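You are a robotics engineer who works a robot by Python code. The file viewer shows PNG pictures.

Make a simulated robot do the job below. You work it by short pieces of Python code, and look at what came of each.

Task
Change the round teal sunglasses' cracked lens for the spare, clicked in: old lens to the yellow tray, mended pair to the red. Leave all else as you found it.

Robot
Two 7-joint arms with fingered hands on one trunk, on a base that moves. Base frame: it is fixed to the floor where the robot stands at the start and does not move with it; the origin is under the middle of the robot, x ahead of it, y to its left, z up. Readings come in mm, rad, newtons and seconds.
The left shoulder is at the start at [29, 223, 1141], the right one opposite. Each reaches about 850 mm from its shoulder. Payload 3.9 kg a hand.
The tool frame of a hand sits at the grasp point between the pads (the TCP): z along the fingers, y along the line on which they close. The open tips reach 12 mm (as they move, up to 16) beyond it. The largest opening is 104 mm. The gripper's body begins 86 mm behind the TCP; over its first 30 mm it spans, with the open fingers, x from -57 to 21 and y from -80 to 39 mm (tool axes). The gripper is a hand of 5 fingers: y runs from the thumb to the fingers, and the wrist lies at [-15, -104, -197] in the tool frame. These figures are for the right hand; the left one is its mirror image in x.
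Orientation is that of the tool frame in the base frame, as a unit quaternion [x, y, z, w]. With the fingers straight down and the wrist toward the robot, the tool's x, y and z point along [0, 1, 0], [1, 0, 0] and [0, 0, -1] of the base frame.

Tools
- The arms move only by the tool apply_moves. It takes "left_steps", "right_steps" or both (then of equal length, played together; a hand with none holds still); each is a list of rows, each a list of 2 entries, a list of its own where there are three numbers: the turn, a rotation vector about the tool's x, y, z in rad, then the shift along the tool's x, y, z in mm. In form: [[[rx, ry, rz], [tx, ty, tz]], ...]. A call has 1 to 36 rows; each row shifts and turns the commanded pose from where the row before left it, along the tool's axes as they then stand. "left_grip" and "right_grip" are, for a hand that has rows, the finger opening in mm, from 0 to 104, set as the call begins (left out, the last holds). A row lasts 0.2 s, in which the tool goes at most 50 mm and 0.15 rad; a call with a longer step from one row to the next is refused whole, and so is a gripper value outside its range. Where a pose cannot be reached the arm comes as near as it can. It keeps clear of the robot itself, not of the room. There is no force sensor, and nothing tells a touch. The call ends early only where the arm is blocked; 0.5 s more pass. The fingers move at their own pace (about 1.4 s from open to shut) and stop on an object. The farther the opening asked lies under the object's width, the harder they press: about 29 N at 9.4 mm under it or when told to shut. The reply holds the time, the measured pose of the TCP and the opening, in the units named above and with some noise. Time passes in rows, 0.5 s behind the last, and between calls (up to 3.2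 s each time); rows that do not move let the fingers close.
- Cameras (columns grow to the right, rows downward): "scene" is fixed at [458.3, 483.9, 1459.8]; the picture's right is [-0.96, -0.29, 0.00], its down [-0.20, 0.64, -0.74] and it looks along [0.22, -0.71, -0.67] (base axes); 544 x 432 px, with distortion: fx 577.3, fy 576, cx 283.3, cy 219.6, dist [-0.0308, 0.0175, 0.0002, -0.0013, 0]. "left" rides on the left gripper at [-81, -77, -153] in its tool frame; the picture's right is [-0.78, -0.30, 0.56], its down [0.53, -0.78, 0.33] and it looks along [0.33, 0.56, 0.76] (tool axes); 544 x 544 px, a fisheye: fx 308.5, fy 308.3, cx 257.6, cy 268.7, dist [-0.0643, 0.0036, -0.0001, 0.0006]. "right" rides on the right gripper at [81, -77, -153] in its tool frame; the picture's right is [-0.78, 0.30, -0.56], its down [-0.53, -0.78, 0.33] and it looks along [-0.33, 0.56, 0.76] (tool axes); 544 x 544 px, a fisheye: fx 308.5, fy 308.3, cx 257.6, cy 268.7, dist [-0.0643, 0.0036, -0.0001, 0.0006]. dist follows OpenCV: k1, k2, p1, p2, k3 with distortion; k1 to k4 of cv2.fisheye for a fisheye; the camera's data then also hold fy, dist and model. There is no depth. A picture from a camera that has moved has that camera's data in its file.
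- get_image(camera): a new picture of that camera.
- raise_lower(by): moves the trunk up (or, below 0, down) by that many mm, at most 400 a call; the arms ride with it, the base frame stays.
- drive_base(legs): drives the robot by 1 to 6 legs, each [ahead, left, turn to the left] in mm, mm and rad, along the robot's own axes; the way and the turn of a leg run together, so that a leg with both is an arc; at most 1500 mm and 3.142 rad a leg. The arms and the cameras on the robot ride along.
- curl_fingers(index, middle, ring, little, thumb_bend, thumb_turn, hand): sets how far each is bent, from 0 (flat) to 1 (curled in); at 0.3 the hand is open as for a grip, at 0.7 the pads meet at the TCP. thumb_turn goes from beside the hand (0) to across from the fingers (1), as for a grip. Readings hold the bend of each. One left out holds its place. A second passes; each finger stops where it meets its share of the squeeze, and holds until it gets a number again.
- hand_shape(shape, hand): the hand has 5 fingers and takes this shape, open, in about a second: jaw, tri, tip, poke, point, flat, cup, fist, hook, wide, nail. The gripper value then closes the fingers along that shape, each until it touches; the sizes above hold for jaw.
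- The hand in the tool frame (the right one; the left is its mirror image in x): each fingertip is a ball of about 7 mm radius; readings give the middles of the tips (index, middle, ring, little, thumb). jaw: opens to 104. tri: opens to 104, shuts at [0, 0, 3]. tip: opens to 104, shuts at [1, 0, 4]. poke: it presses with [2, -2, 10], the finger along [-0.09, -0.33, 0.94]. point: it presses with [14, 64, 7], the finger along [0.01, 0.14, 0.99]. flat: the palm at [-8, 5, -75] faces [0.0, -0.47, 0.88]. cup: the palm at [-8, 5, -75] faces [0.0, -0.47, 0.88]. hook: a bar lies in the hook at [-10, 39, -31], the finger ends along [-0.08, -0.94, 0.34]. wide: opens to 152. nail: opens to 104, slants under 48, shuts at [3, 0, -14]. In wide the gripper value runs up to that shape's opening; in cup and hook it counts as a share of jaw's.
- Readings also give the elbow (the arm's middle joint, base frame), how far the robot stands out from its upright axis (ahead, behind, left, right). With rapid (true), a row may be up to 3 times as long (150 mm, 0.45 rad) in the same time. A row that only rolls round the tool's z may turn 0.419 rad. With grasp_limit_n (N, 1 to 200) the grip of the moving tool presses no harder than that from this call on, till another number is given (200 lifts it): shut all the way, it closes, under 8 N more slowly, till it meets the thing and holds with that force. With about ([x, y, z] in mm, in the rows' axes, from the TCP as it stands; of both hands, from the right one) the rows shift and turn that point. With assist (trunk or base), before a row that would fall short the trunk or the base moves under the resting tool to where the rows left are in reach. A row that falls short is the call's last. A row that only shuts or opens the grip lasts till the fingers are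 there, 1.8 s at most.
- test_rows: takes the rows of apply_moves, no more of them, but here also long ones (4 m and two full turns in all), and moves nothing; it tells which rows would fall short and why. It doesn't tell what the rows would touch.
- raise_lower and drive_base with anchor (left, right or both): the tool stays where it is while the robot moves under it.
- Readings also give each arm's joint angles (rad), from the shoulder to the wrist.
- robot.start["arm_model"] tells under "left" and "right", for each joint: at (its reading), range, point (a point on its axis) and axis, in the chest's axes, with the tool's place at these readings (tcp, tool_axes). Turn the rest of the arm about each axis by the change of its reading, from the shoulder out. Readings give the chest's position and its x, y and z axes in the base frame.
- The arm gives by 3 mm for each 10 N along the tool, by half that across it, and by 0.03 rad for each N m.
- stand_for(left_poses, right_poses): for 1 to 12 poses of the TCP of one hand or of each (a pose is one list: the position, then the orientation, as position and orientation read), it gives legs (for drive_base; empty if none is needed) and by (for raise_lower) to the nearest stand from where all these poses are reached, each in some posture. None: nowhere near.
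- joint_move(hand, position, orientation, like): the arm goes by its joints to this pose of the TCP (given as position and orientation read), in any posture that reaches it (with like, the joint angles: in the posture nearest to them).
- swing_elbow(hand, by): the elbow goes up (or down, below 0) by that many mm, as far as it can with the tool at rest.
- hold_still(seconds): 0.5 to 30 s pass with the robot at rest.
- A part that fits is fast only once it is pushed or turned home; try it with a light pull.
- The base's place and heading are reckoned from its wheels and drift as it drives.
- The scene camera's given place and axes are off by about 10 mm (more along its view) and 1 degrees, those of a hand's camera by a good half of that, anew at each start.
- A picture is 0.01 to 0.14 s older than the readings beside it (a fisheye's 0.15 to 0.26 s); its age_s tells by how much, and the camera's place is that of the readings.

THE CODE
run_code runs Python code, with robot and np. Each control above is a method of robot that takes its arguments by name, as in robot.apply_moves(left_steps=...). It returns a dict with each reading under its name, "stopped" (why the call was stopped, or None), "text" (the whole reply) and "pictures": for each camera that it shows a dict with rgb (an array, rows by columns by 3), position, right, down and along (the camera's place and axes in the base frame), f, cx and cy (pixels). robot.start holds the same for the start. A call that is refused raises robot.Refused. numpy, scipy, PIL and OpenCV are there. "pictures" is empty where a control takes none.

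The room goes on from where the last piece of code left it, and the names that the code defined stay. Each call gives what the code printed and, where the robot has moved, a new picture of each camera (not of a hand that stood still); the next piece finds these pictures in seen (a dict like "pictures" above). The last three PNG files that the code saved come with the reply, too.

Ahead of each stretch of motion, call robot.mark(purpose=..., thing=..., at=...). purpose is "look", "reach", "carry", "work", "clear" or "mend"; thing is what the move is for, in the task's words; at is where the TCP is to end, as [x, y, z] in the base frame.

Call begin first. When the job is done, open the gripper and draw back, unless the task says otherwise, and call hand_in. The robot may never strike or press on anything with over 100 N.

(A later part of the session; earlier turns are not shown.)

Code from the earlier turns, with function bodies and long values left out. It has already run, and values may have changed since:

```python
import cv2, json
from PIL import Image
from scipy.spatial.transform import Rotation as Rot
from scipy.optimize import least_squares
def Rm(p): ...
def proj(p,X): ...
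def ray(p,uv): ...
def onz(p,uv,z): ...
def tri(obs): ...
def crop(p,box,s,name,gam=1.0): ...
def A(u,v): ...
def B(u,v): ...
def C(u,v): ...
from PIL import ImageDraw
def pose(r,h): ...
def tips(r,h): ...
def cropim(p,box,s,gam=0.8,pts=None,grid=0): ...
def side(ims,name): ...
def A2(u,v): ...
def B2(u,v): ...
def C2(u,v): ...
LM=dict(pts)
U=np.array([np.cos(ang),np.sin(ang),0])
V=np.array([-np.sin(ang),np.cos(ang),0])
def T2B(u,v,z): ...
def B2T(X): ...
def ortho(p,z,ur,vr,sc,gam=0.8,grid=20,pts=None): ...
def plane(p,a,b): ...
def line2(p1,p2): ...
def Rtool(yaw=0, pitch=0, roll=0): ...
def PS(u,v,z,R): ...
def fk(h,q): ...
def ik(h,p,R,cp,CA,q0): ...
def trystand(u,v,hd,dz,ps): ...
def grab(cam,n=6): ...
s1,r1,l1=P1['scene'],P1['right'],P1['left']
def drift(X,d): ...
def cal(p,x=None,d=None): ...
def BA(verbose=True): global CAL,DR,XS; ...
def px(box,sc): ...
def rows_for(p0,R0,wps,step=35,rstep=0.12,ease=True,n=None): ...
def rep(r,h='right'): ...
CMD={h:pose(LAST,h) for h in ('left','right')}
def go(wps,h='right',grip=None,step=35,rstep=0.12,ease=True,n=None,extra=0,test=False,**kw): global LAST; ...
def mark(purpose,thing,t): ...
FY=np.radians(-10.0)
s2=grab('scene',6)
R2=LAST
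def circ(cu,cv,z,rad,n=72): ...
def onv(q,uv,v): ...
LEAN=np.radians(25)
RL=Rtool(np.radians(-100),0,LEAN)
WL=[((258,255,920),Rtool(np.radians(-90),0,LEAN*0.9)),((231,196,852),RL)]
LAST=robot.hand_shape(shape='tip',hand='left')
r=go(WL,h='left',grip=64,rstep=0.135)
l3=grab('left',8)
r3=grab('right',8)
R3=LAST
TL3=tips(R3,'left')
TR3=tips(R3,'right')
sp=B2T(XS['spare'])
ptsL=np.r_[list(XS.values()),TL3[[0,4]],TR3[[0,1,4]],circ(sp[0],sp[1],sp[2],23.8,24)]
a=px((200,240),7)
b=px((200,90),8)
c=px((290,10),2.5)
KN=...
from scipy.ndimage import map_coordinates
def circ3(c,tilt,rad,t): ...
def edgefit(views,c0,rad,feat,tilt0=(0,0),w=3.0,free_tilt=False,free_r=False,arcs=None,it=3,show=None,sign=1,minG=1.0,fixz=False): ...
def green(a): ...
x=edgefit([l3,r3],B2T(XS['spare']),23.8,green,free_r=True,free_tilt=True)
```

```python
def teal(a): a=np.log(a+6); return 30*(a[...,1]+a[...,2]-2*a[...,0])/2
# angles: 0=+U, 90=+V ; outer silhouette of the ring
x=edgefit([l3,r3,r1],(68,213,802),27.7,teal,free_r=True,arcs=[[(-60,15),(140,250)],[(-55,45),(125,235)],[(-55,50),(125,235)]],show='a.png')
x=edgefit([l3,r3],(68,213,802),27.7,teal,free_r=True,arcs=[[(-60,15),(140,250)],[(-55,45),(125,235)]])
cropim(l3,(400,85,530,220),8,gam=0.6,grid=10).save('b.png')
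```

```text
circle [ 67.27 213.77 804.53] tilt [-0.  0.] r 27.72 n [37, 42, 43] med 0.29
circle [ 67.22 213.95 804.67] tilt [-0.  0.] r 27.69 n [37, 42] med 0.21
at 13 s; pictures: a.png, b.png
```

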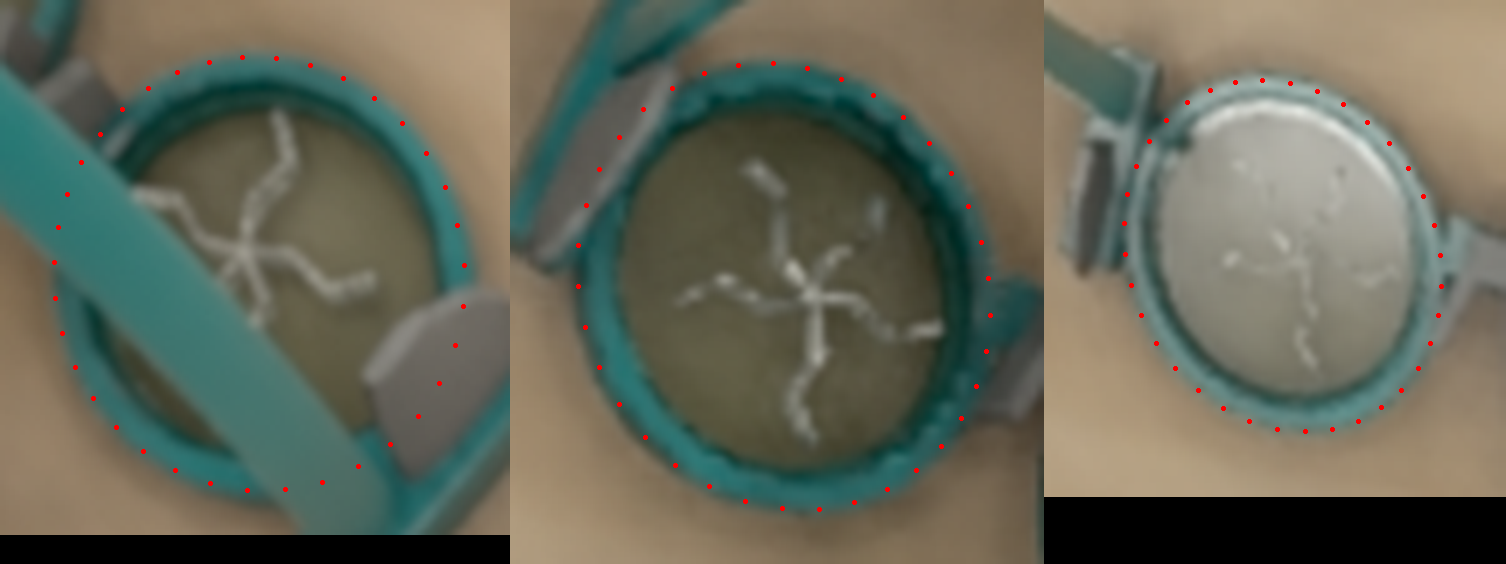

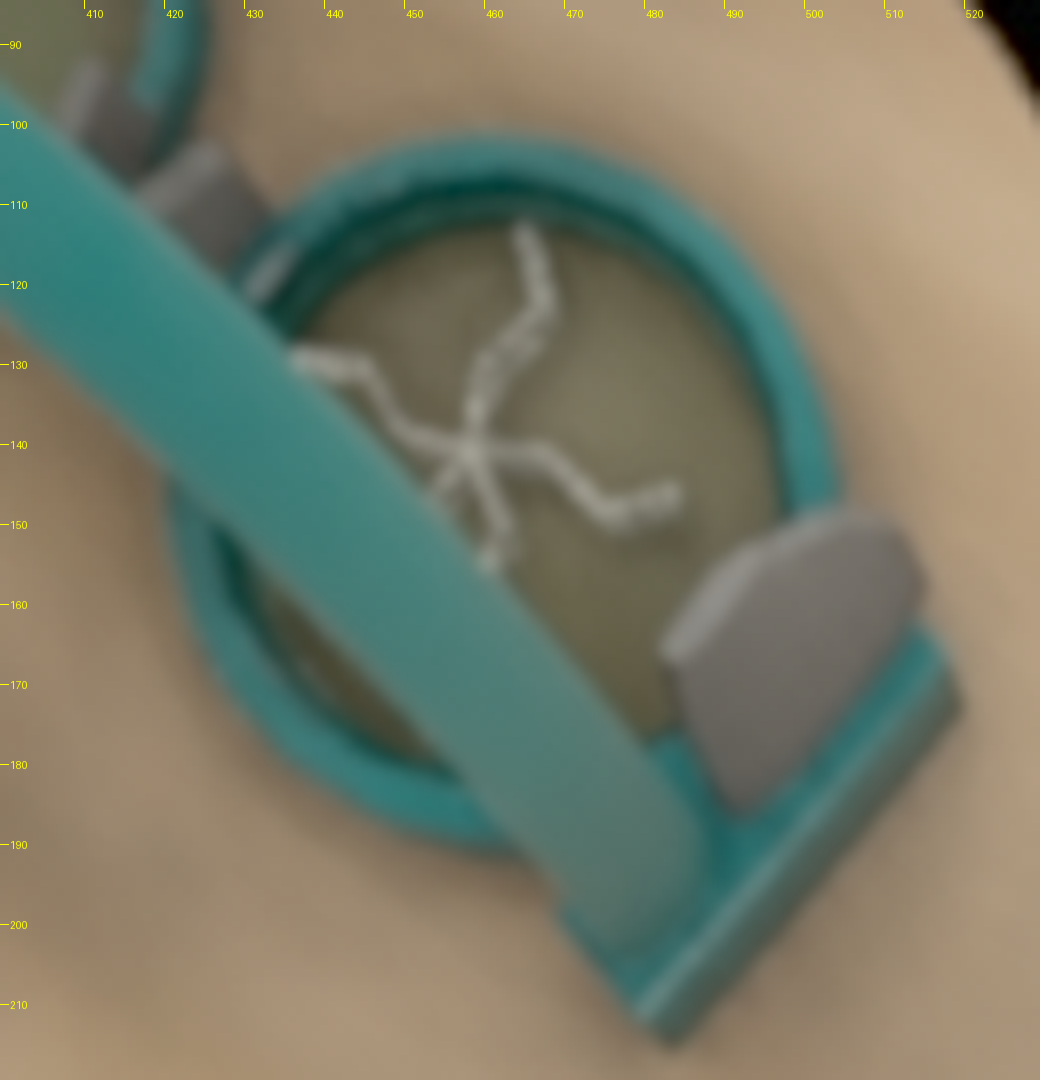

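```python
def sync(h=None):
    for k in ([h] if h else ['left','right']): CMD[k]=pose(LAST,k)
def go2(WLs,WRs,lg=None,rg=None,step=35,rstep=0.12,n=None,test=False,**kw):
    global LAST
    W={'left':[(T2B(*w[0]),w[1]) for w in WLs],'right':[(T2B(*w[0]),w[1]) for w in WRs]}
    if n is None: n=max(len(rows_for(*CMD[h],W[h],step,rstep)[0]) for h in W)
    o={h:rows_for(*CMD[h],W[h],step,rstep,True,n) for h in W}
    assert len(o['left'][0])==len(o['right'][0])
    if test: print(robot.test_rows(left_steps=o['left'][0],right_steps=o['right'][0])['text']); return o
    if lg is not None: kw['left_grip']=lg
    if rg is not None: kw['right_grip']=rg
    r=robot.apply_moves(left_steps=o['left'][0],right_steps=o['right'][0],**kw); LAST=r
    for h in W:
        CMD[h]=(o[h][1][-1],o[h][2][-1]); rep(r,h); print('  err',B2T(pose(r,h)[0])-B2T(CMD[h][0]))
    return r
sync()
RG=Rtool(FY,np.radians(1.5))
mark('reach','spare lens and sunglasses',(229.6,196.2,831.3))
r=go2([((229.6,196.2,831.3),RL)],[((67.2,212,830),RG),((67.3,213.3,811),RG)],lg=60,rg=68,n=5)
print(B2T(tips(r,'left')[[0,4]]),B2T(tips(r,'right')[[0,1,4]]))
```

```text
stopped None | t 14.1 left T [229.19 196.61 830.4 ] yaw -100.1 z [0.416, -0.068, -0.907] open 61.9 elbow [ 83. 592. 953.] q [0.988, 0.065, -0.922, 1.29, 0.71, -1.084, -0.606]
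  tips [[0.8, 36.8, 3.9], [9.0, -3.9, -47.1], [24.7, -6.7, -54.6], [35.5, -7.2, -62.2], [0.0, -38.0, 3.4]] bend [0.46, 0.93, 0.95, 0.96, 0.46, 1.0]
  err [-0.41  0.41 -0.9 ]
stopped None | t 14.1 right T [ 68.07 216.71 811.6 ] yaw -9.8 z [0.023, -0.005, -1.0] open 67.0 elbow [-278.   52.  911.] q [0.593, 0.635, -0.826, 2.157, 0.391, -1.463, 0.775]
  tips [[9.2, 40.9, 3.8], [-8.3, 41.0, 3.9], [-25.4, -7.3, -54.5], [-35.9, -8.3, -60.9], [-0.2, -42.5, 2.4]] bend [0.44, 0.44, 0.95, 0.96, 0.45, 0.99]
  err [0.77 3.41 0.6 ]
[[225.1  159.99 826.95]
 [237.24 233.8  827.58]] [[110.02 218.79 808.77]
 [107.14 201.53 808.7 ]
 [ 26.23 223.73 808.18]]
at 14 s; pictures: scene, right, left
```

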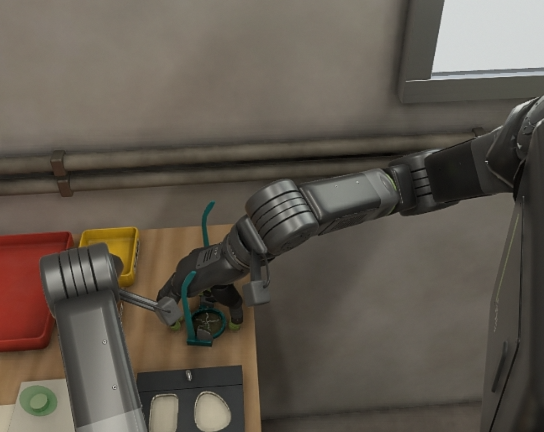

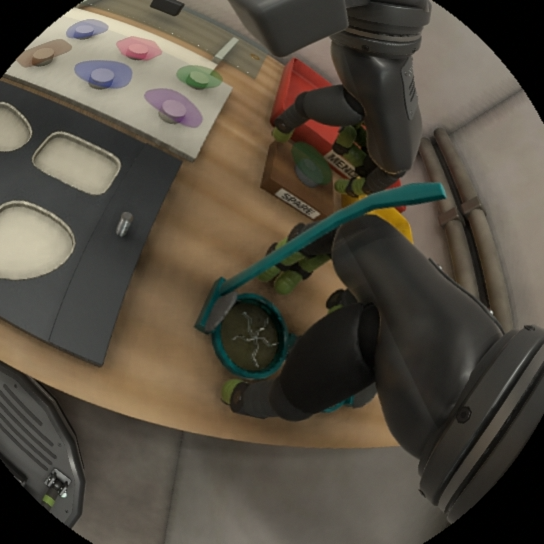

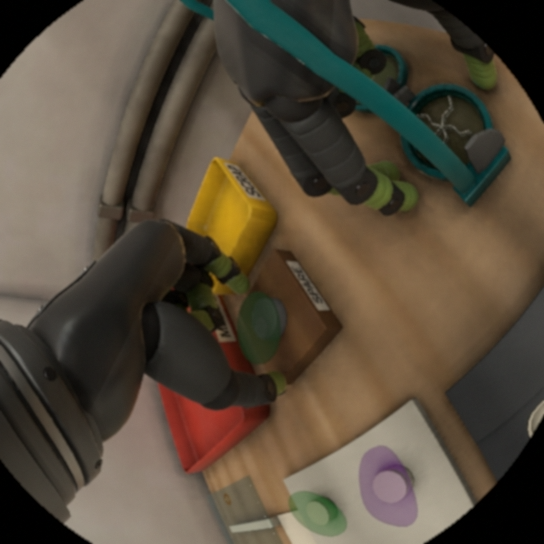

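```python
l4=grab('left',6); r4=grab('right',6); R4=LAST
print(LAST['robot x, y, heading'],LAST['chest position'],R3['robot x, y, heading'],R3['chest position'],R2['robot x, y, heading'],R2['chest position'])
x=edgefit([l4,r4],(67.3,213.8,804.5),27.7,teal,arcs=[[(140,225)],[(-55,35),(130,215)]],show='a.png')
x=edgefit([r4],(67.3,213.8,804.5),27.7,teal,arcs=[[(-55,35),(130,215)]],fixz=True)
x=edgefit([l4,r4],(231,196,827.3),23.7,green,tilt0=np.radians([-.7,-3]),show='b.png')
pp=np.r_[list(XS.values()),tips(R4,'left')[[0,4]],tips(R4,'right')[[0,1,4]]]
side([cropim(r4,(180,100,400,420),3.3,gam=.65,pts=proj(cal(r4),pp)),cropim(l4,(200,230,360,420),5,gam=.65,pts=proj(cal(l4),pp))],'c.png')
```

```text
[285.1, 174.5, 0.007] [272.4, 171.3, 1142.9] [285.0, 174.5, 0.007] [272.8, 171.2, 1142.8] [285.0, 174.5, 0.007] [273.5, 171.5, 1142.0]
circle [ 67.6  213.64 803.62] tilt [-0.  0.] r 27.7 n [17, 35] med 0.21
circle [ 67.13 214.28 804.5 ] tilt [-0.  0.] r 27.7 n [35] med 0.48
circle [229.4  196.39 826.95] tilt [-0.7 -3. ] r 23.7 n [68, 71] med 0.38
at 14 s; pictures: a.png, b.png, c.png
```

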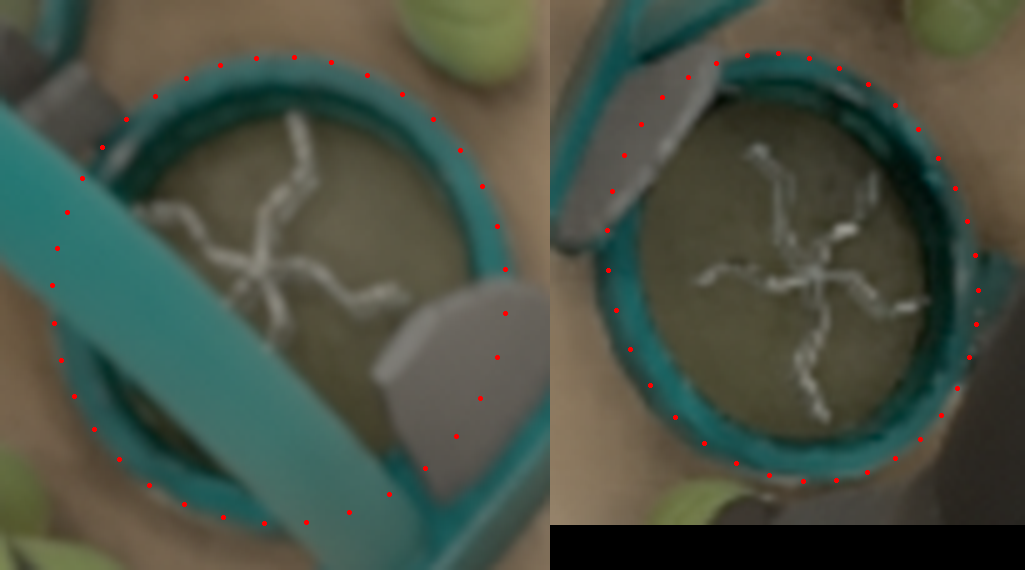

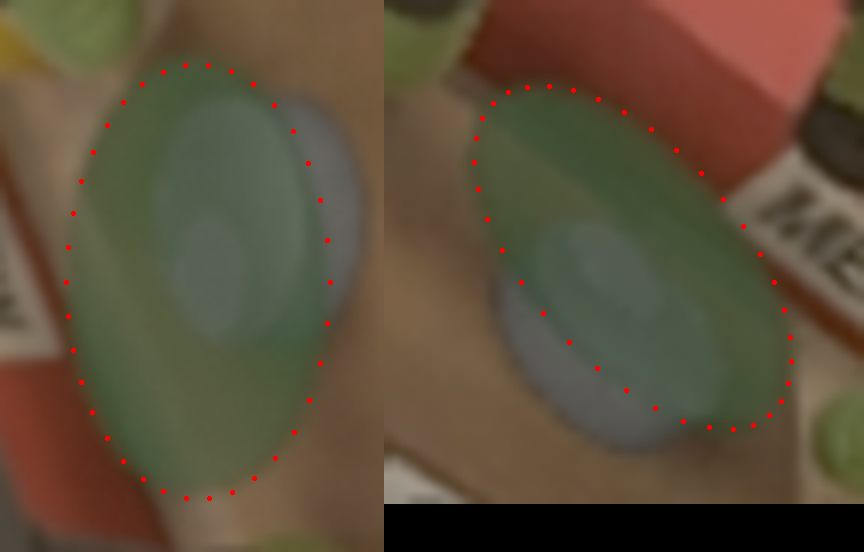

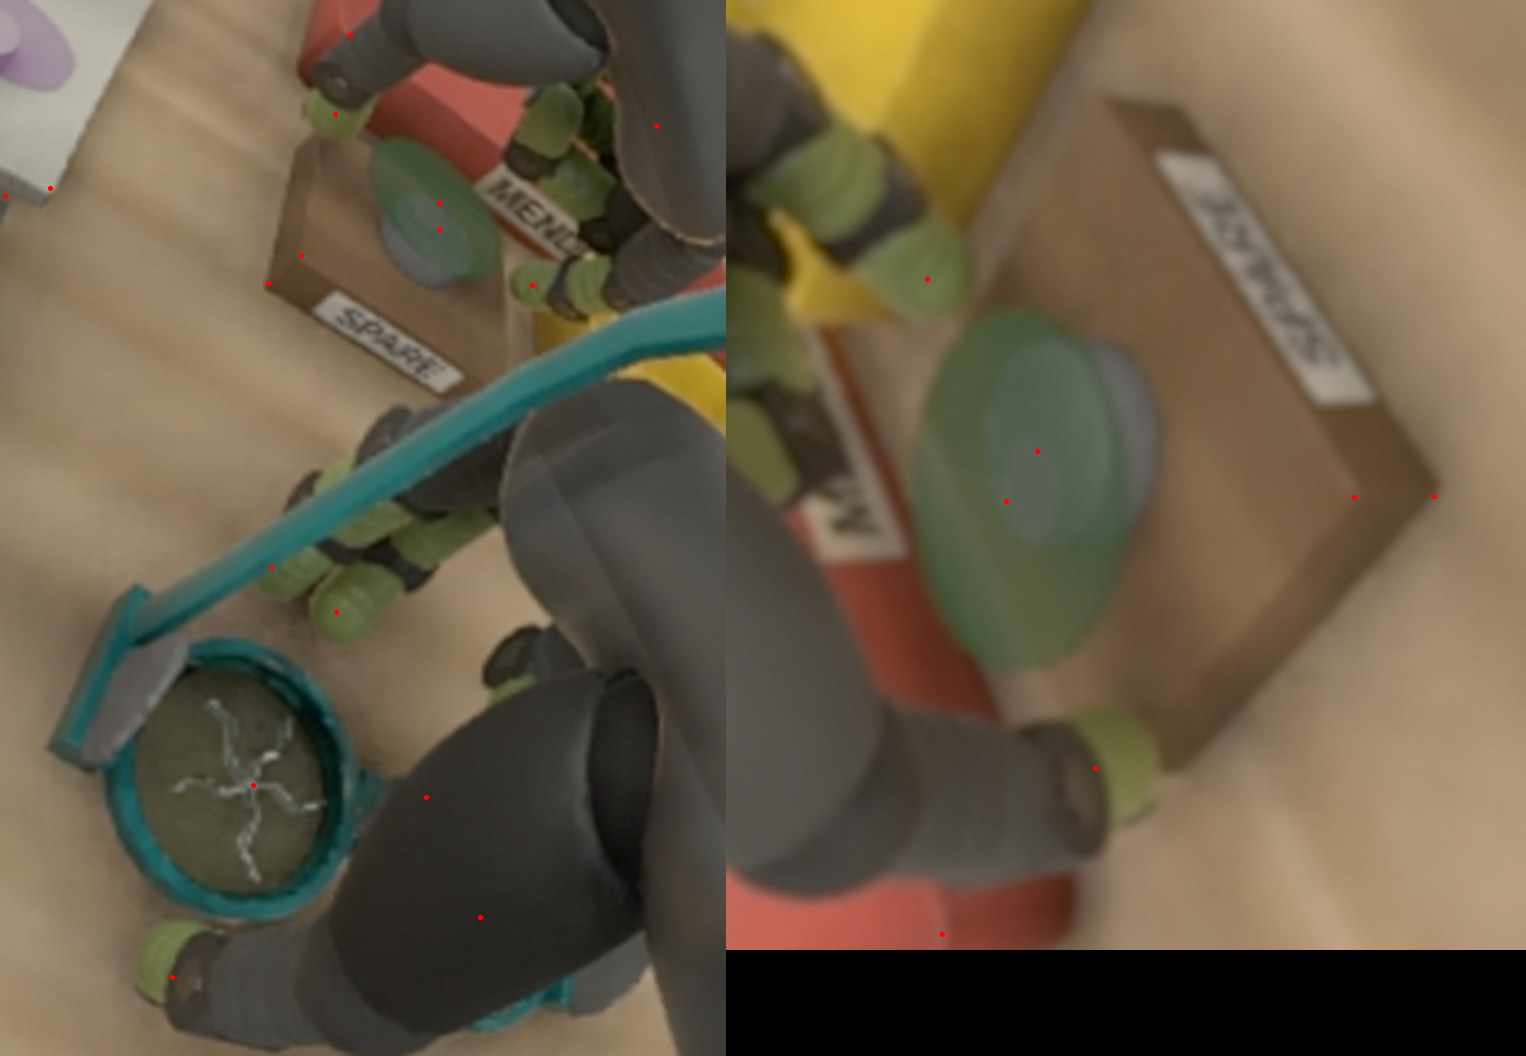

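```python
CMD['left']=(T2B(229.3,196.05,829.5),RL); CMD['right']=(T2B(69.3,216,808.8),RG)
mark('reach','spare lens',(228.8,196,830.5))
r=go([((228.8,195.8,830.1),RL)],h='left',n=1,grip=0,grasp_limit_n=6,extra=6)
print(B2T(tips(r,'left')[[0,4]]))
```

```text
stopped None | t 16.6 left T [227.26 195.16 832.  ] yaw -100.2 z [0.419, -0.071, -0.905] open 23.5 elbow [ 83. 592. 953.] q [0.988, 0.065, -0.92, 1.295, 0.709, -1.084, -0.602]
  tips [[0.3, 19.0, 3.8], [8.7, -2.7, -56.4], [25.1, -5.3, -63.6], [37.0, -5.8, -68.1], [0.7, -17.4, 2.2]] bend [0.6, 0.99, 1.0, 1.0, 0.6, 1.0]
  err [-1.54 -0.64  1.9 ] rot [ 0.3  -0.07 -0.2 ]
[[225.75 176.14 828.6 ]
 [231.88 212.01 830.39]]
at 17 s; pictures: scene, left
```

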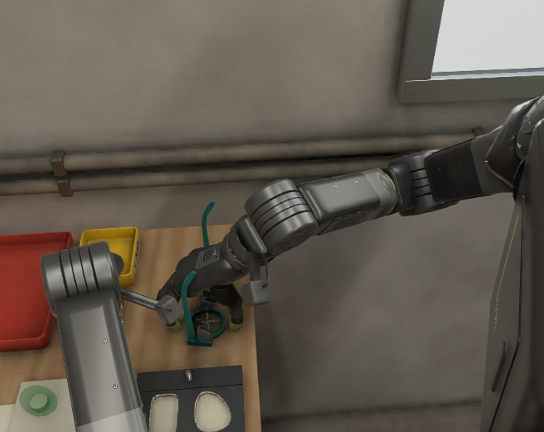

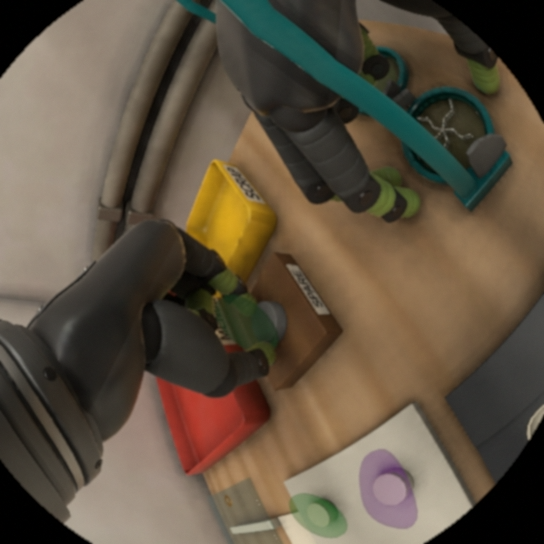

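```python
l5=grab('left',8); r5=grab('right',8); R5=LAST
cropim(l5,(170,250,320,400),7,gam=.6,grid=10,pts=proj(cal(l5),tips(R5,'left'))).save('a.png')
cropim(r5,(250,90,390,210),8,gam=.6,grid=10,pts=proj(cal(r5),tips(R5,'left'))).save('b.png')
```

```text
at 17 s; pictures: a.png, b.png
```

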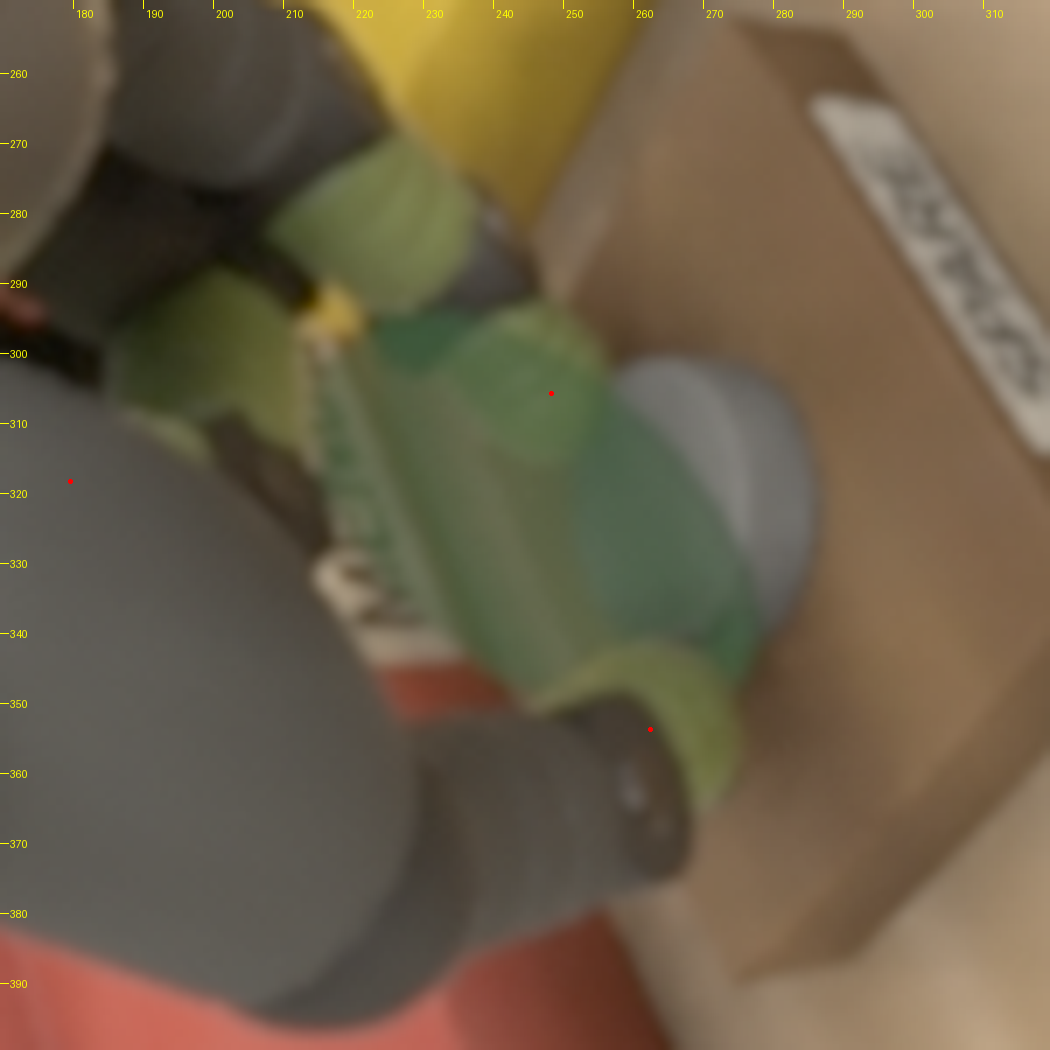

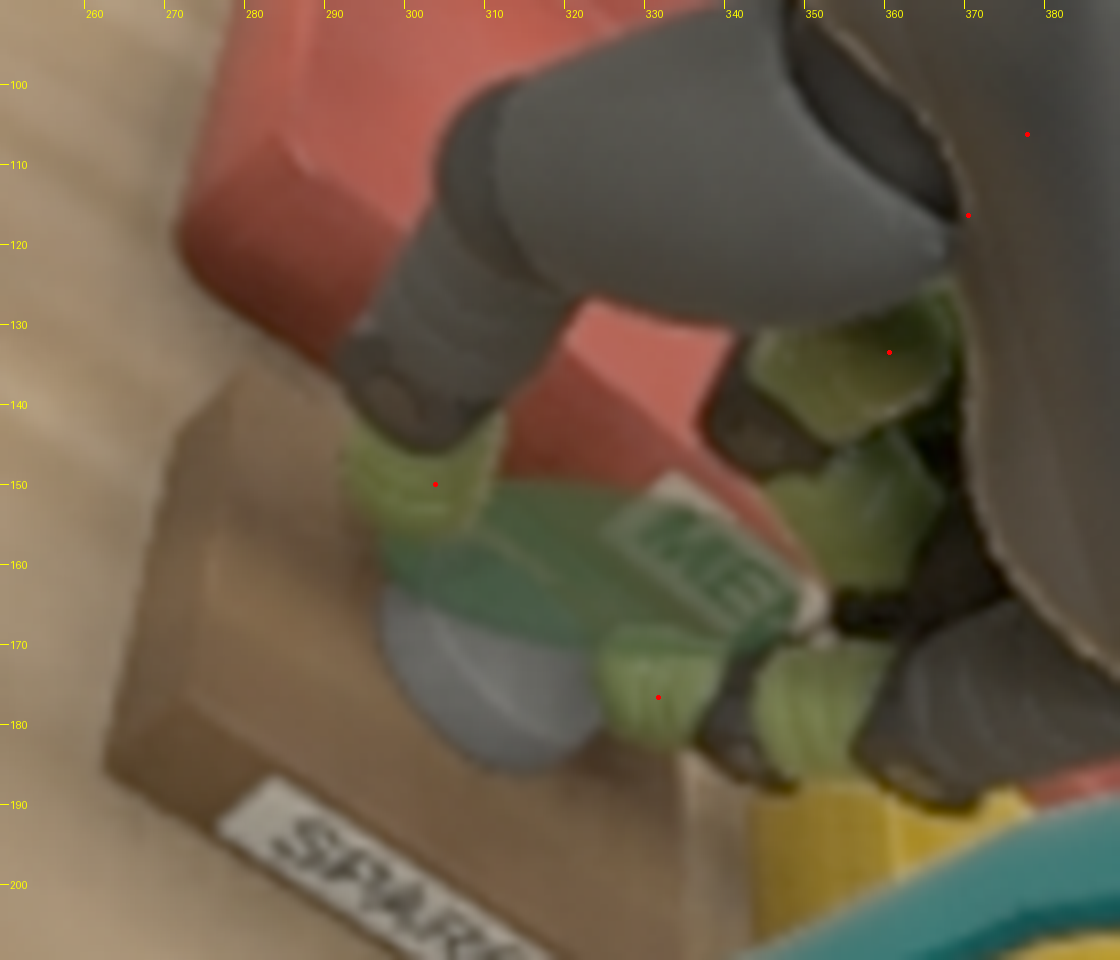

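```python
a=px((170,250),7); b=px((250,90),8)
EL=[a(330,345),a(360,315),a(440,312),a(530,340),a(610,390),a(680,460),a(735,550),a(758,630),a(750,680),a(530,680),a(470,640),a(400,570),a(345,480),a(318,400)]
ER=[b(385,545),b(400,575),b(470,615),b(560,642),b(650,657),b(740,655),b(790,630),b(795,595),b(740,540),b(650,500),b(560,482),b(510,480)]
def fitpts(obs,x0,rad=23.8):
    T=np.radians(np.arange(0,360,1.))
    def f(y):
        r=[]
        for p,E in obs:
            uv=proj(cal(p),circ3(y[:3],y[3:5],rad,T)); r+=list(np.linalg.norm(np.array(E)[:,None]-uv[None],axis=2).min(1))
        return np.array(r)
    o=least_squares(f,x0,x_scale=[1,1,1,.03,.03],diff_step=1e-4); print('fit',o.x[:3],np.degrees(o.x[3:]),np.sqrt(np.mean(o.fun**2))); return o.x
x=fitpts([(l5,EL),(r5,ER)],[230,191,835,-.5,0.01])
Cc=B2T(circ3(x[:3],x[3:5],23.8,np.radians(np.arange(0,360,30.)))); print(Cc)
print(B2T(tips(R5,'left')))
```

```text
fit [223.52 195.18 839.69] [-33.91  17.68] 0.7359838316908011
[[246.23 193.09 832.88]
 [242.14 203.26 827.26]
 [233.06 211.27 824.97]
 [221.43 214.96 826.63]
 [210.36 213.36 831.79]
 [202.81 206.88 839.06]
 [200.82 197.27 846.51]
 [204.91 187.1  852.13]
 [213.98 179.09 854.41]
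 [225.62 175.4  852.76]
 [236.69 177.   847.6 ]
 [244.24 183.47 840.33]]
[[225.75 176.14 828.6 ]
 [211.86 200.4  886.77]
 [223.91 200.81 900.26]
 [232.71 199.69 909.4 ]
 [231.88 212.01 830.39]]
at 17 s; pictures: none, as the robot has not moved
```

```python
def toolplane(p,r,h,x0,yr=(-70,70),zr=(-70,20),sc=5):
    q=cal(p); P,R=pose(r,h); ys=np.arange(yr[0],yr[1],1/sc); zs=np.arange(zr[0],zr[1],1/sc)
    zz,yy=np.meshgrid(zs,ys,indexing='ij'); X=P+np.c_[np.full(zz.size,x0),yy.ravel(),zz.ravel()]@R.T
    m=proj(q,X).reshape(len(zs),len(ys),2).astype(np.float32)
    a=cv2.remap(q['f32'],m[...,0],m[...,1],cv2.INTER_CUBIC)
    im=Image.fromarray((255*(np.clip(a,0,255)/255)**.55).astype(np.uint8)); d=ImageDraw.Draw(im)
    for y in range(yr[0],yr[1],10):
        d.text(((y-yr[0])*sc,0),str(y),fill='cyan')
        for z in range(zr[0],zr[1],10): d.point([(y-yr[0])*sc,(z-zr[0])*sc],fill='white')
    for z in range(zr[0],zr[1],10): d.text((0,(z-zr[0])*sc),str(z),fill='cyan')
    for t in np.array(r[h+'_fingertips'])[[0,4]]: x,y=(t[1]-yr[0])*sc,(t[2]-zr[0])*sc; d.ellipse([x-2,y-2,x+2,y+2],fill='red')
    return im
side([toolplane(r4,R4,'left',0),toolplane(r5,R5,'left',0)],'a.png')
side([toolplane(l4,R4,'left',0),toolplane(l5,R5,'left',0)],'b.png')
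side([toolplane(s2,R2,'right',5),toolplane(l4,R4,'right',9)],'c.png')
```

```text
at 17 s; pictures: a.png, b.png, c.png
```

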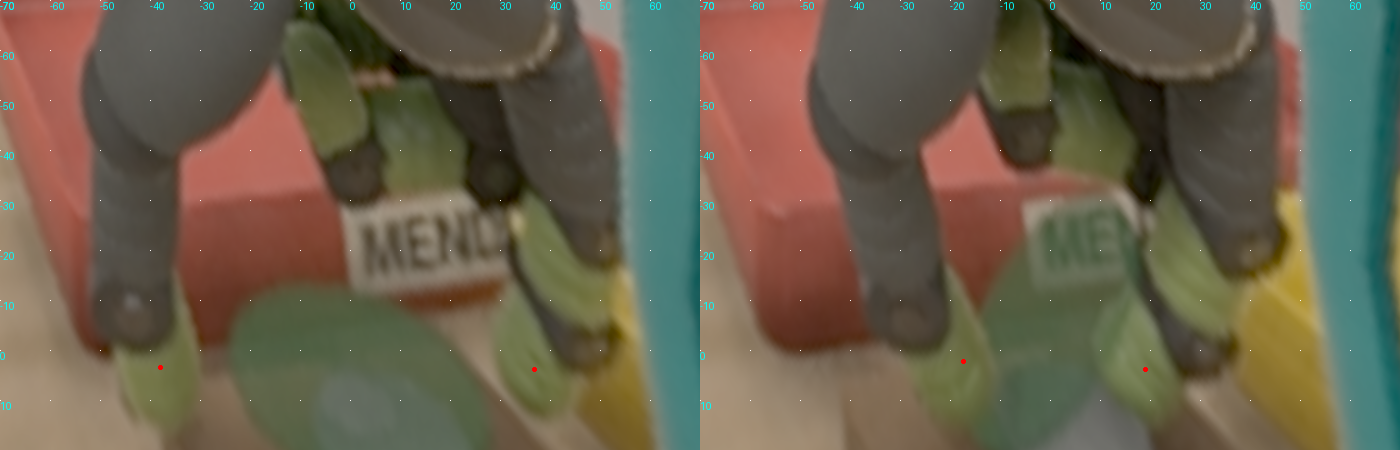

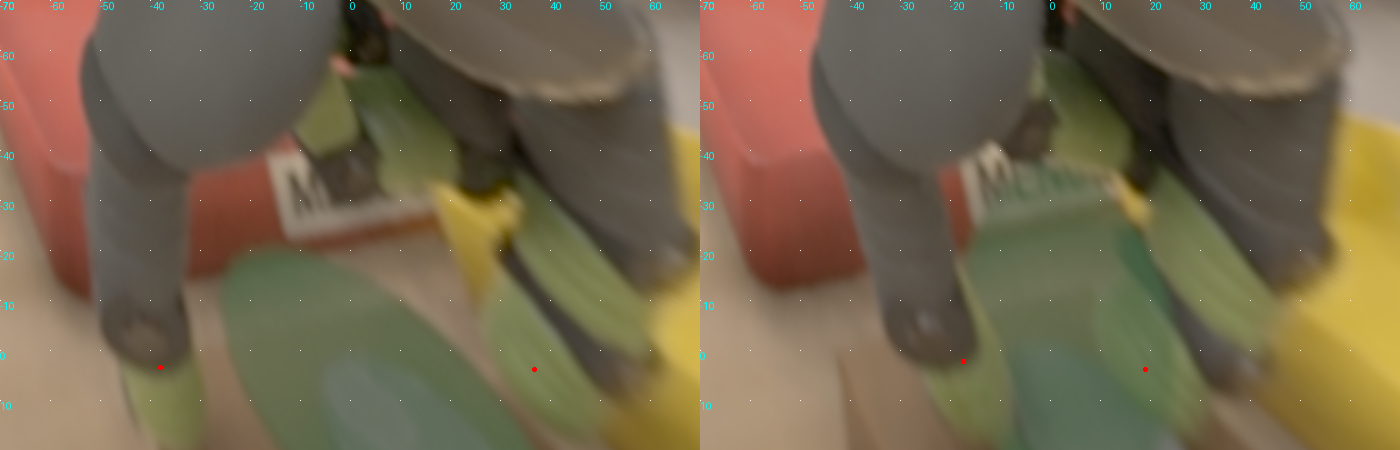

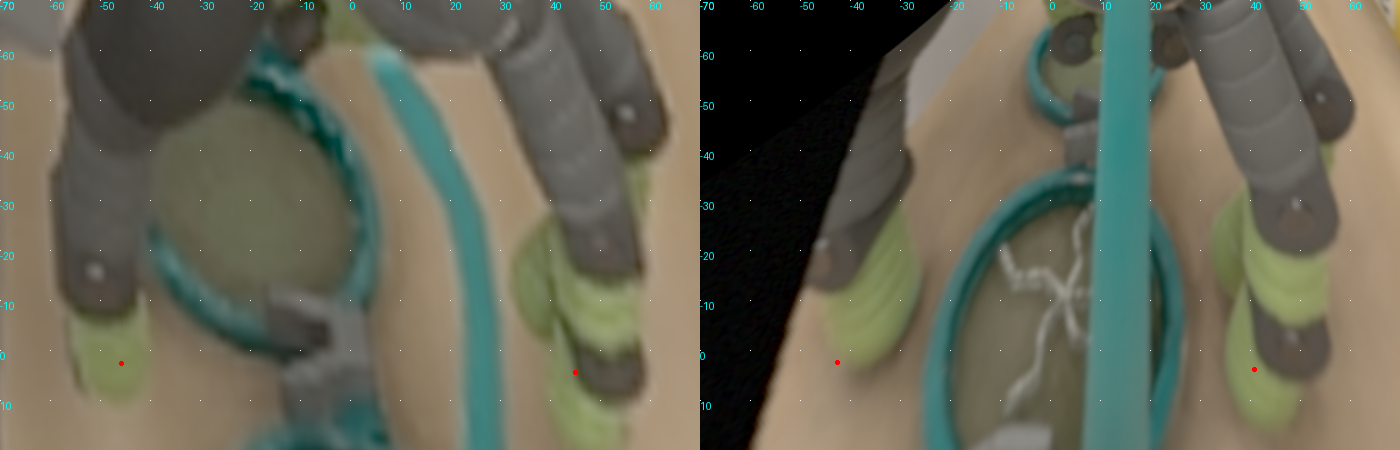

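```python
rng=np.random.default_rng(0); sols=[]
import io,contextlib
for k in range(14):
    with contextlib.redirect_stdout(io.StringIO()) as f:
        x=fitpts([(l5,EL),(r5,ER)],np.r_[np.array([228,193,836])+rng.normal(0,4,3),rng.uniform(-1.3,1.3,2)])
    print(f.getvalue().strip()); sols.append(x)
x=fitpts([(l5,EL),(r5,ER)],[230,191,835,-.5,0.01])
Cc=circ3(x[:3],x[3:5],23.8,np.radians(np.arange(0,360,10.)))
P,R=pose(R5,'left'); print(((Cc-P)@R)[::3].round())
side([cropim(l5,(190,270,300,380),6,gam=.6,pts=proj(cal(l5),Cc)),cropim(r5,(275,120,375,200),7,gam=.6,pts=proj(cal(r5),Cc))],'a.png')
```

```text
fit [223.53 195.17 839.69] [-33.88  17.69] 0.7360308945288339
fit [220.29 195.91 839.34] [-2.84 72.14] 3.3136820214366693
fit [223.48 195.22 839.73] [-33.88  17.71] 0.7357518305779254
fit [223.43 195.25 839.76] [-33.88  17.7 ] 0.7357589587326377
fit [223.55 195.16 839.68] [-33.89  17.65] 0.7360818050996135
fit [220.49 195.69 839.19] [-2.97 72.29] 3.3131446585173365
fit [223.67 195.07 839.59] [-33.9   17.63] 0.7378730334869169
fit [224.27 194.55 839.21] [126.5  -63.08] 0.7748290386963462
fit [223.55 195.16 839.68] [-33.92  17.66] 0.7361597059020826
fit [223.49 195.2  839.72] [-33.9   17.69] 0.7358166084334548
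fit [223.42 195.26 839.77] [-33.88  17.69] 0.735696944719162
fit [220.79 195.49 838.97] [   4.   -107.63] 3.3144946758797236
fit [223.66 195.07 839.59] [-33.91  17.67] 0.737845397119948
fit [220.61 195.54 839.09] [   4.91 -107.4 ] 3.3135470917038
fit [223.52 195.18 839.69] [-33.91  17.68] 0.7359838316908011
[[ 18.  -1.   7.]
 [ 10. -11.  10.]
 [ -0. -17.   8.]
 [-11. -18.   1.]
 [-18. -15.  -8.]
 [-21.  -7. -17.]
 [-18.   3. -24.]
 [-10.  12. -27.]
 [  0.  18. -25.]
 [ 11.  20. -18.]
 [ 18.  16.  -9.]
 [ 21.   8.   0.]]
at 17 s; pictures: a.png
```

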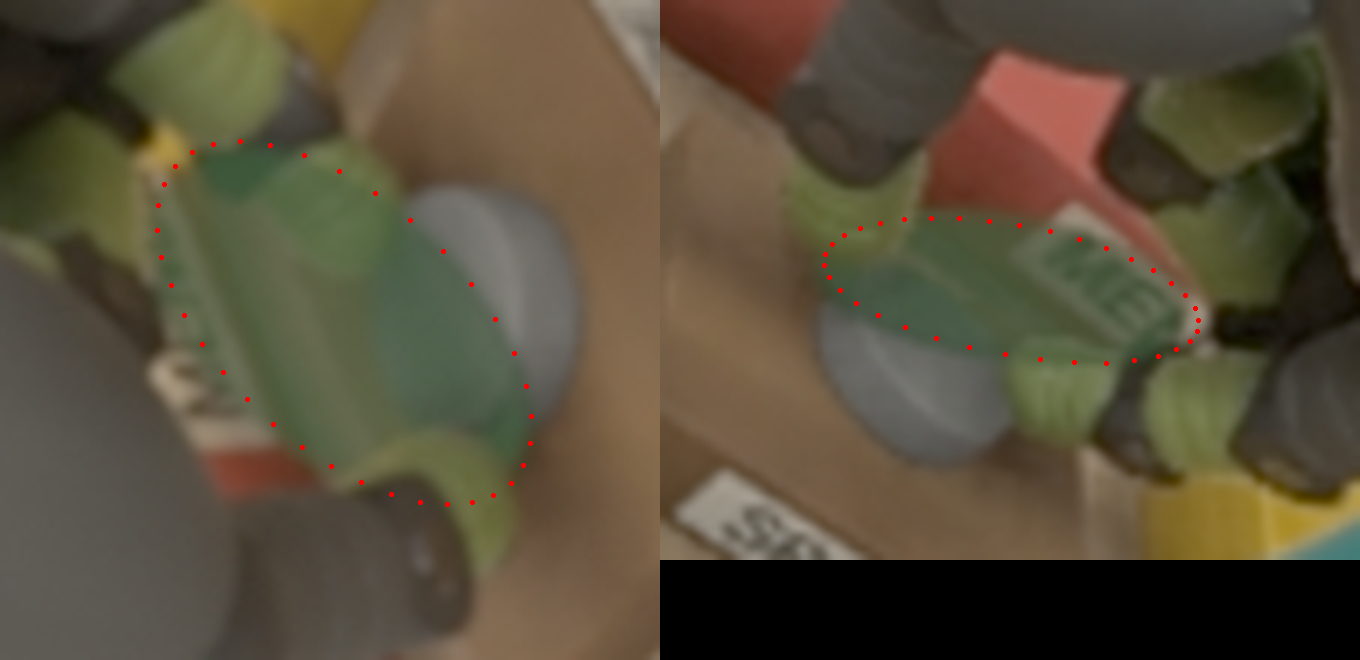

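```python
mark('mend','spare lens',(228.5,195.8,828))
r=go([((228.8,195.8,830.1),RL),((228.8,195.8,827.8),RL)],h='left',n=4,grip=55,ease=False)
print(B2T(tips(r,'left')[[0,4]]))
l6=grab('left',8); r6=grab('right',8); R6=LAST
side([cropim(l6,(190,250,320,400),6,gam=.6,grid=10,pts=proj(cal(l6),tips(R6,'left'))),cropim(r6,(255,110,385,210),6,gam=.6,grid=10,pts=proj(cal(r6),tips(R6,'left')))],'a.png')
```

```text
stopped None | t 18.8 left T [228.16 194.98 830.1 ] yaw -100.2 z [0.416, -0.068, -0.907] open 55.2 elbow [ 82. 591. 952.] q [0.984, 0.066, -0.922, 1.293, 0.707, -1.084, -0.602]
  tips [[-0.5, 34.8, 4.0], [9.2, -4.4, -47.0], [25.2, -6.3, -57.0], [36.7, -7.9, -61.6], [1.0, -35.5, 2.7]] bend [0.48, 0.93, 0.95, 0.97, 0.49, 1.0]
  err [-0.64 -0.82  2.3 ] rot [ 0.39  0.16 -0.17]
[[223.24 160.54 826.01]
 [236.45 229.58 828.33]]
at 19 s; pictures: scene, left, a.png
```

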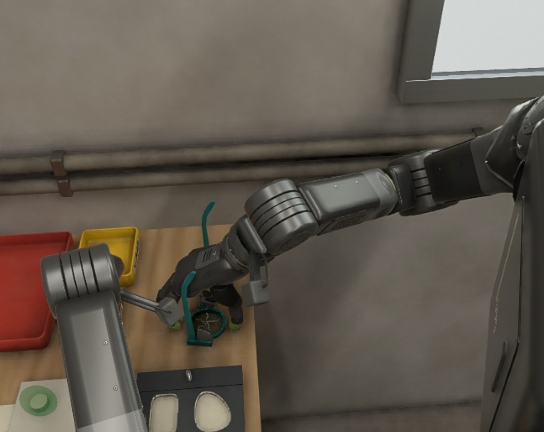

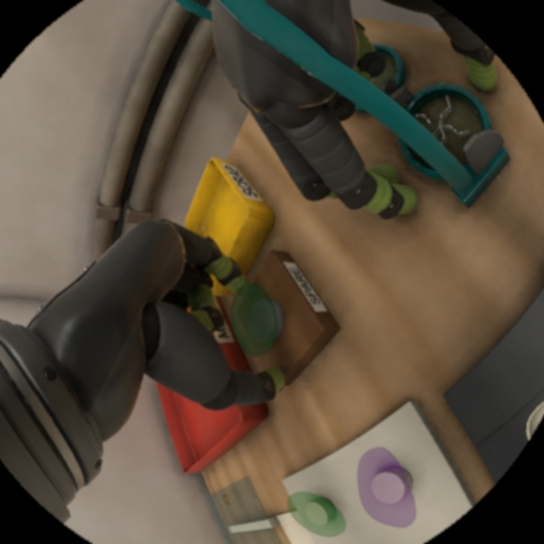

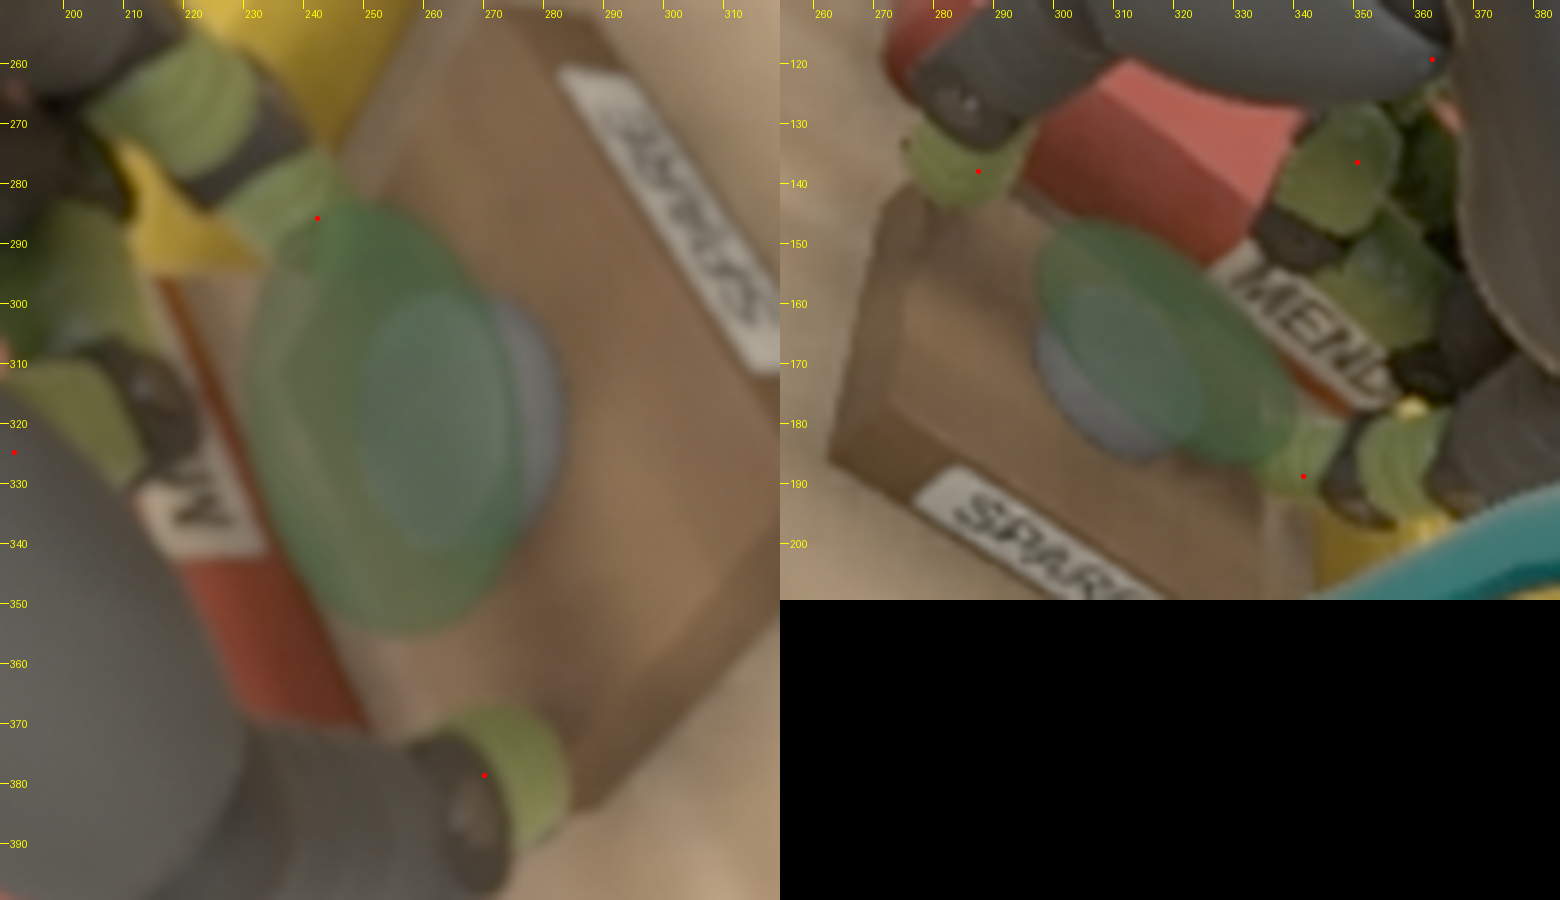

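```python
x=edgefit([l6,r6],(226,191,830),23.8,green,tilt0=np.radians([-10,0]),free_tilt=True,w=5,it=5,show='a.png')
P,R=pose(R6,'left'); Cc=circ3(x[:3],x[3:5],23.8,np.radians(np.arange(0,360,30.))); print(((Cc-P)@R).round(1)); print(B2T(Cc).round(1))
side([toolplane(r6,R6,'left',0,zr=(-40,25),yr=(-55,55),sc=7),toolplane(l6,R6,'left',0,zr=(-40,25),yr=(-55,55),sc=7)],'b.png')
```

```text
circle [222.77 194.11 832.43] tilt [-9.27  0.11] r 23.8 n [64, 71] med 0.66
[[ 17.5  -2.4   5.6]
 [ 12.  -13.4   5.3]
 [  2.2 -20.3   2.3]
 [ -9.1 -21.3  -2.4]
 [-19.  -16.1  -7.6]
 [-24.8  -6.1 -12. ]
 [-24.9   6.  -14.2]
 [-19.3  17.  -13.9]
 [ -9.6  23.9 -10.9]
 [  1.8  24.9  -6.2]
 [ 11.6  19.7  -1. ]
 [ 17.4   9.7   3.4]]
[[246.6 194.1 832.4]
 [243.4 205.8 830.5]
 [234.7 214.4 829.1]
 [222.8 217.6 828.6]
 [210.9 214.5 829.1]
 [202.2 205.9 830.6]
 [199.  194.1 832.5]
 [202.2 182.4 834.4]
 [210.9 173.8 835.8]
 [222.8 170.6 836.3]
 [234.7 173.8 835.7]
 [243.4 182.4 834.3]]
at 19 s; pictures: a.png, b.png
```

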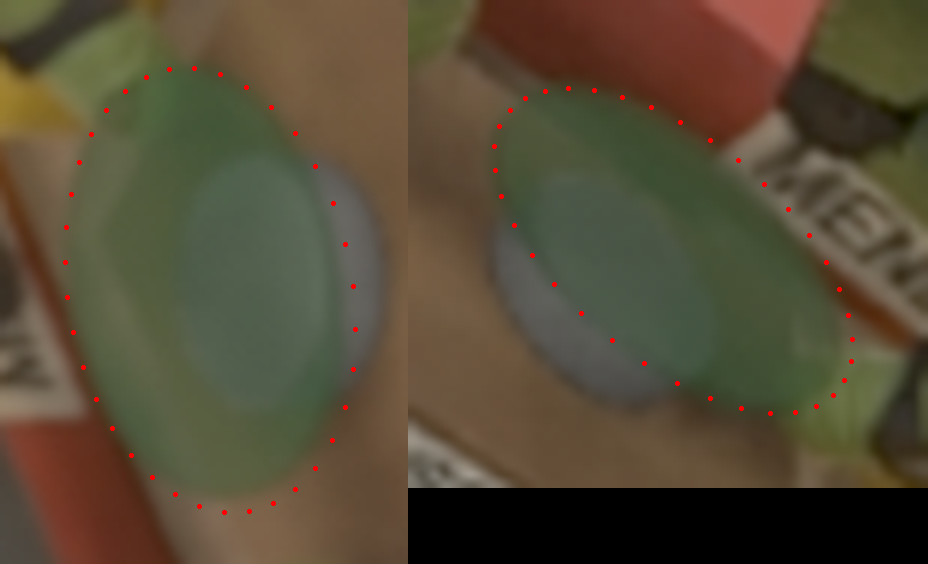

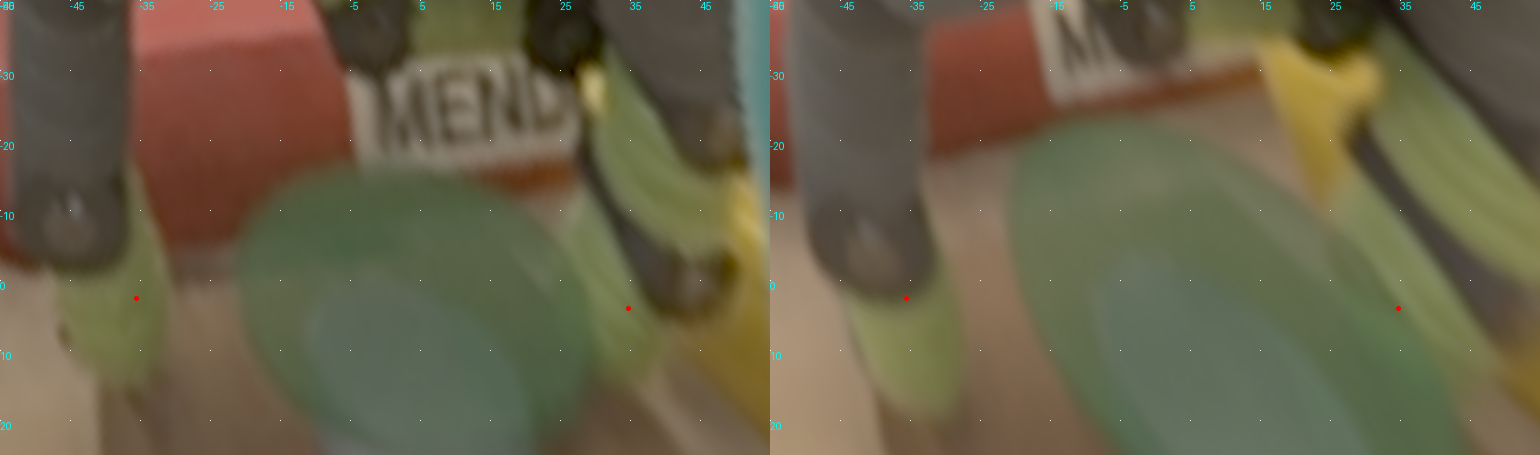

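```python
a=px((190,250),6); b=px((255,110),6)
EL=[a(*t) for t in [(355,200),(300,225),(262,300),(245,400),(255,490),(285,565),(340,625),(400,640),(460,615),(505,545),(523,460),(510,370),(470,280),(415,220)]]
ER=[b(t[0]-780,t[1]) for t in [(1090,217),(1050,235),(1036,275),(1055,335),(1110,395),(1180,445),(1240,465),(1285,450),(1299,410),(1280,350),(1225,285),(1160,237)]]
x=fitpts([(l6,EL),(r6,ER)],[228,190,828,-.1,0.01])
x=edgefit([l6,r6],x[:3],23.8,green,tilt0=x[3:5],free_tilt=True,w=1.5,it=3,show='a.png')
Cc=circ3(x[:3],x[3:5],23.8,np.radians(np.arange(0,360,30.))); print(((Cc-P)@R).round(1)); print(B2T(Cc).round(1))
print('post',tri([(cal(l6),a(432,418)),(cal(r6),b(1127-780,366))]), )
print(B2T(tri([(cal(l6),a(432,418)),(cal(r6),b(1127-780,366))])[0]))
```

```text
fit [223.29 193.22 832.59] [-7.22  0.35] 0.8832761404776912
circle [222.35 194.33 833.43] tilt [-7.46  1.69] r 23.8 n [54, 42] med 0.27
[[ 17.3  -2.5   5.1]
 [ 11.9 -13.5   4.3]
 [  2.3 -20.5   0.9]
 [ -8.9 -21.6  -4.2]
 [-18.6 -16.4  -9.6]
 [-24.4  -6.4 -13.9]
 [-24.6   5.8 -15.9]
 [-19.2  16.8 -15.1]
 [ -9.7  23.8 -11.7]
 [  1.5  24.8  -6.6]
 [ 11.3  19.7  -1.1]
 [ 17.    9.6   3.1]]
[[246.1 194.3 832.7]
 [242.9 206.1 831.3]
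 [234.2 214.7 830.4]
 [222.3 217.9 830.3]
 [210.4 214.8 831.1]
 [201.7 206.2 832.5]
 [198.6 194.4 834.1]
 [201.8 182.6 835.6]
 [210.5 173.9 836.5]
 [222.4 170.7 836.5]
 [234.3 173.9 835.8]
 [243.  182.5 834.4]]
post (array([859.5 ,  92.63, 828.  ]), [array([2.4, 0.8]), array([ 1.7, -0.3])])
[217.45 197.65 828.  ]
at 19 s; pictures: a.png
```

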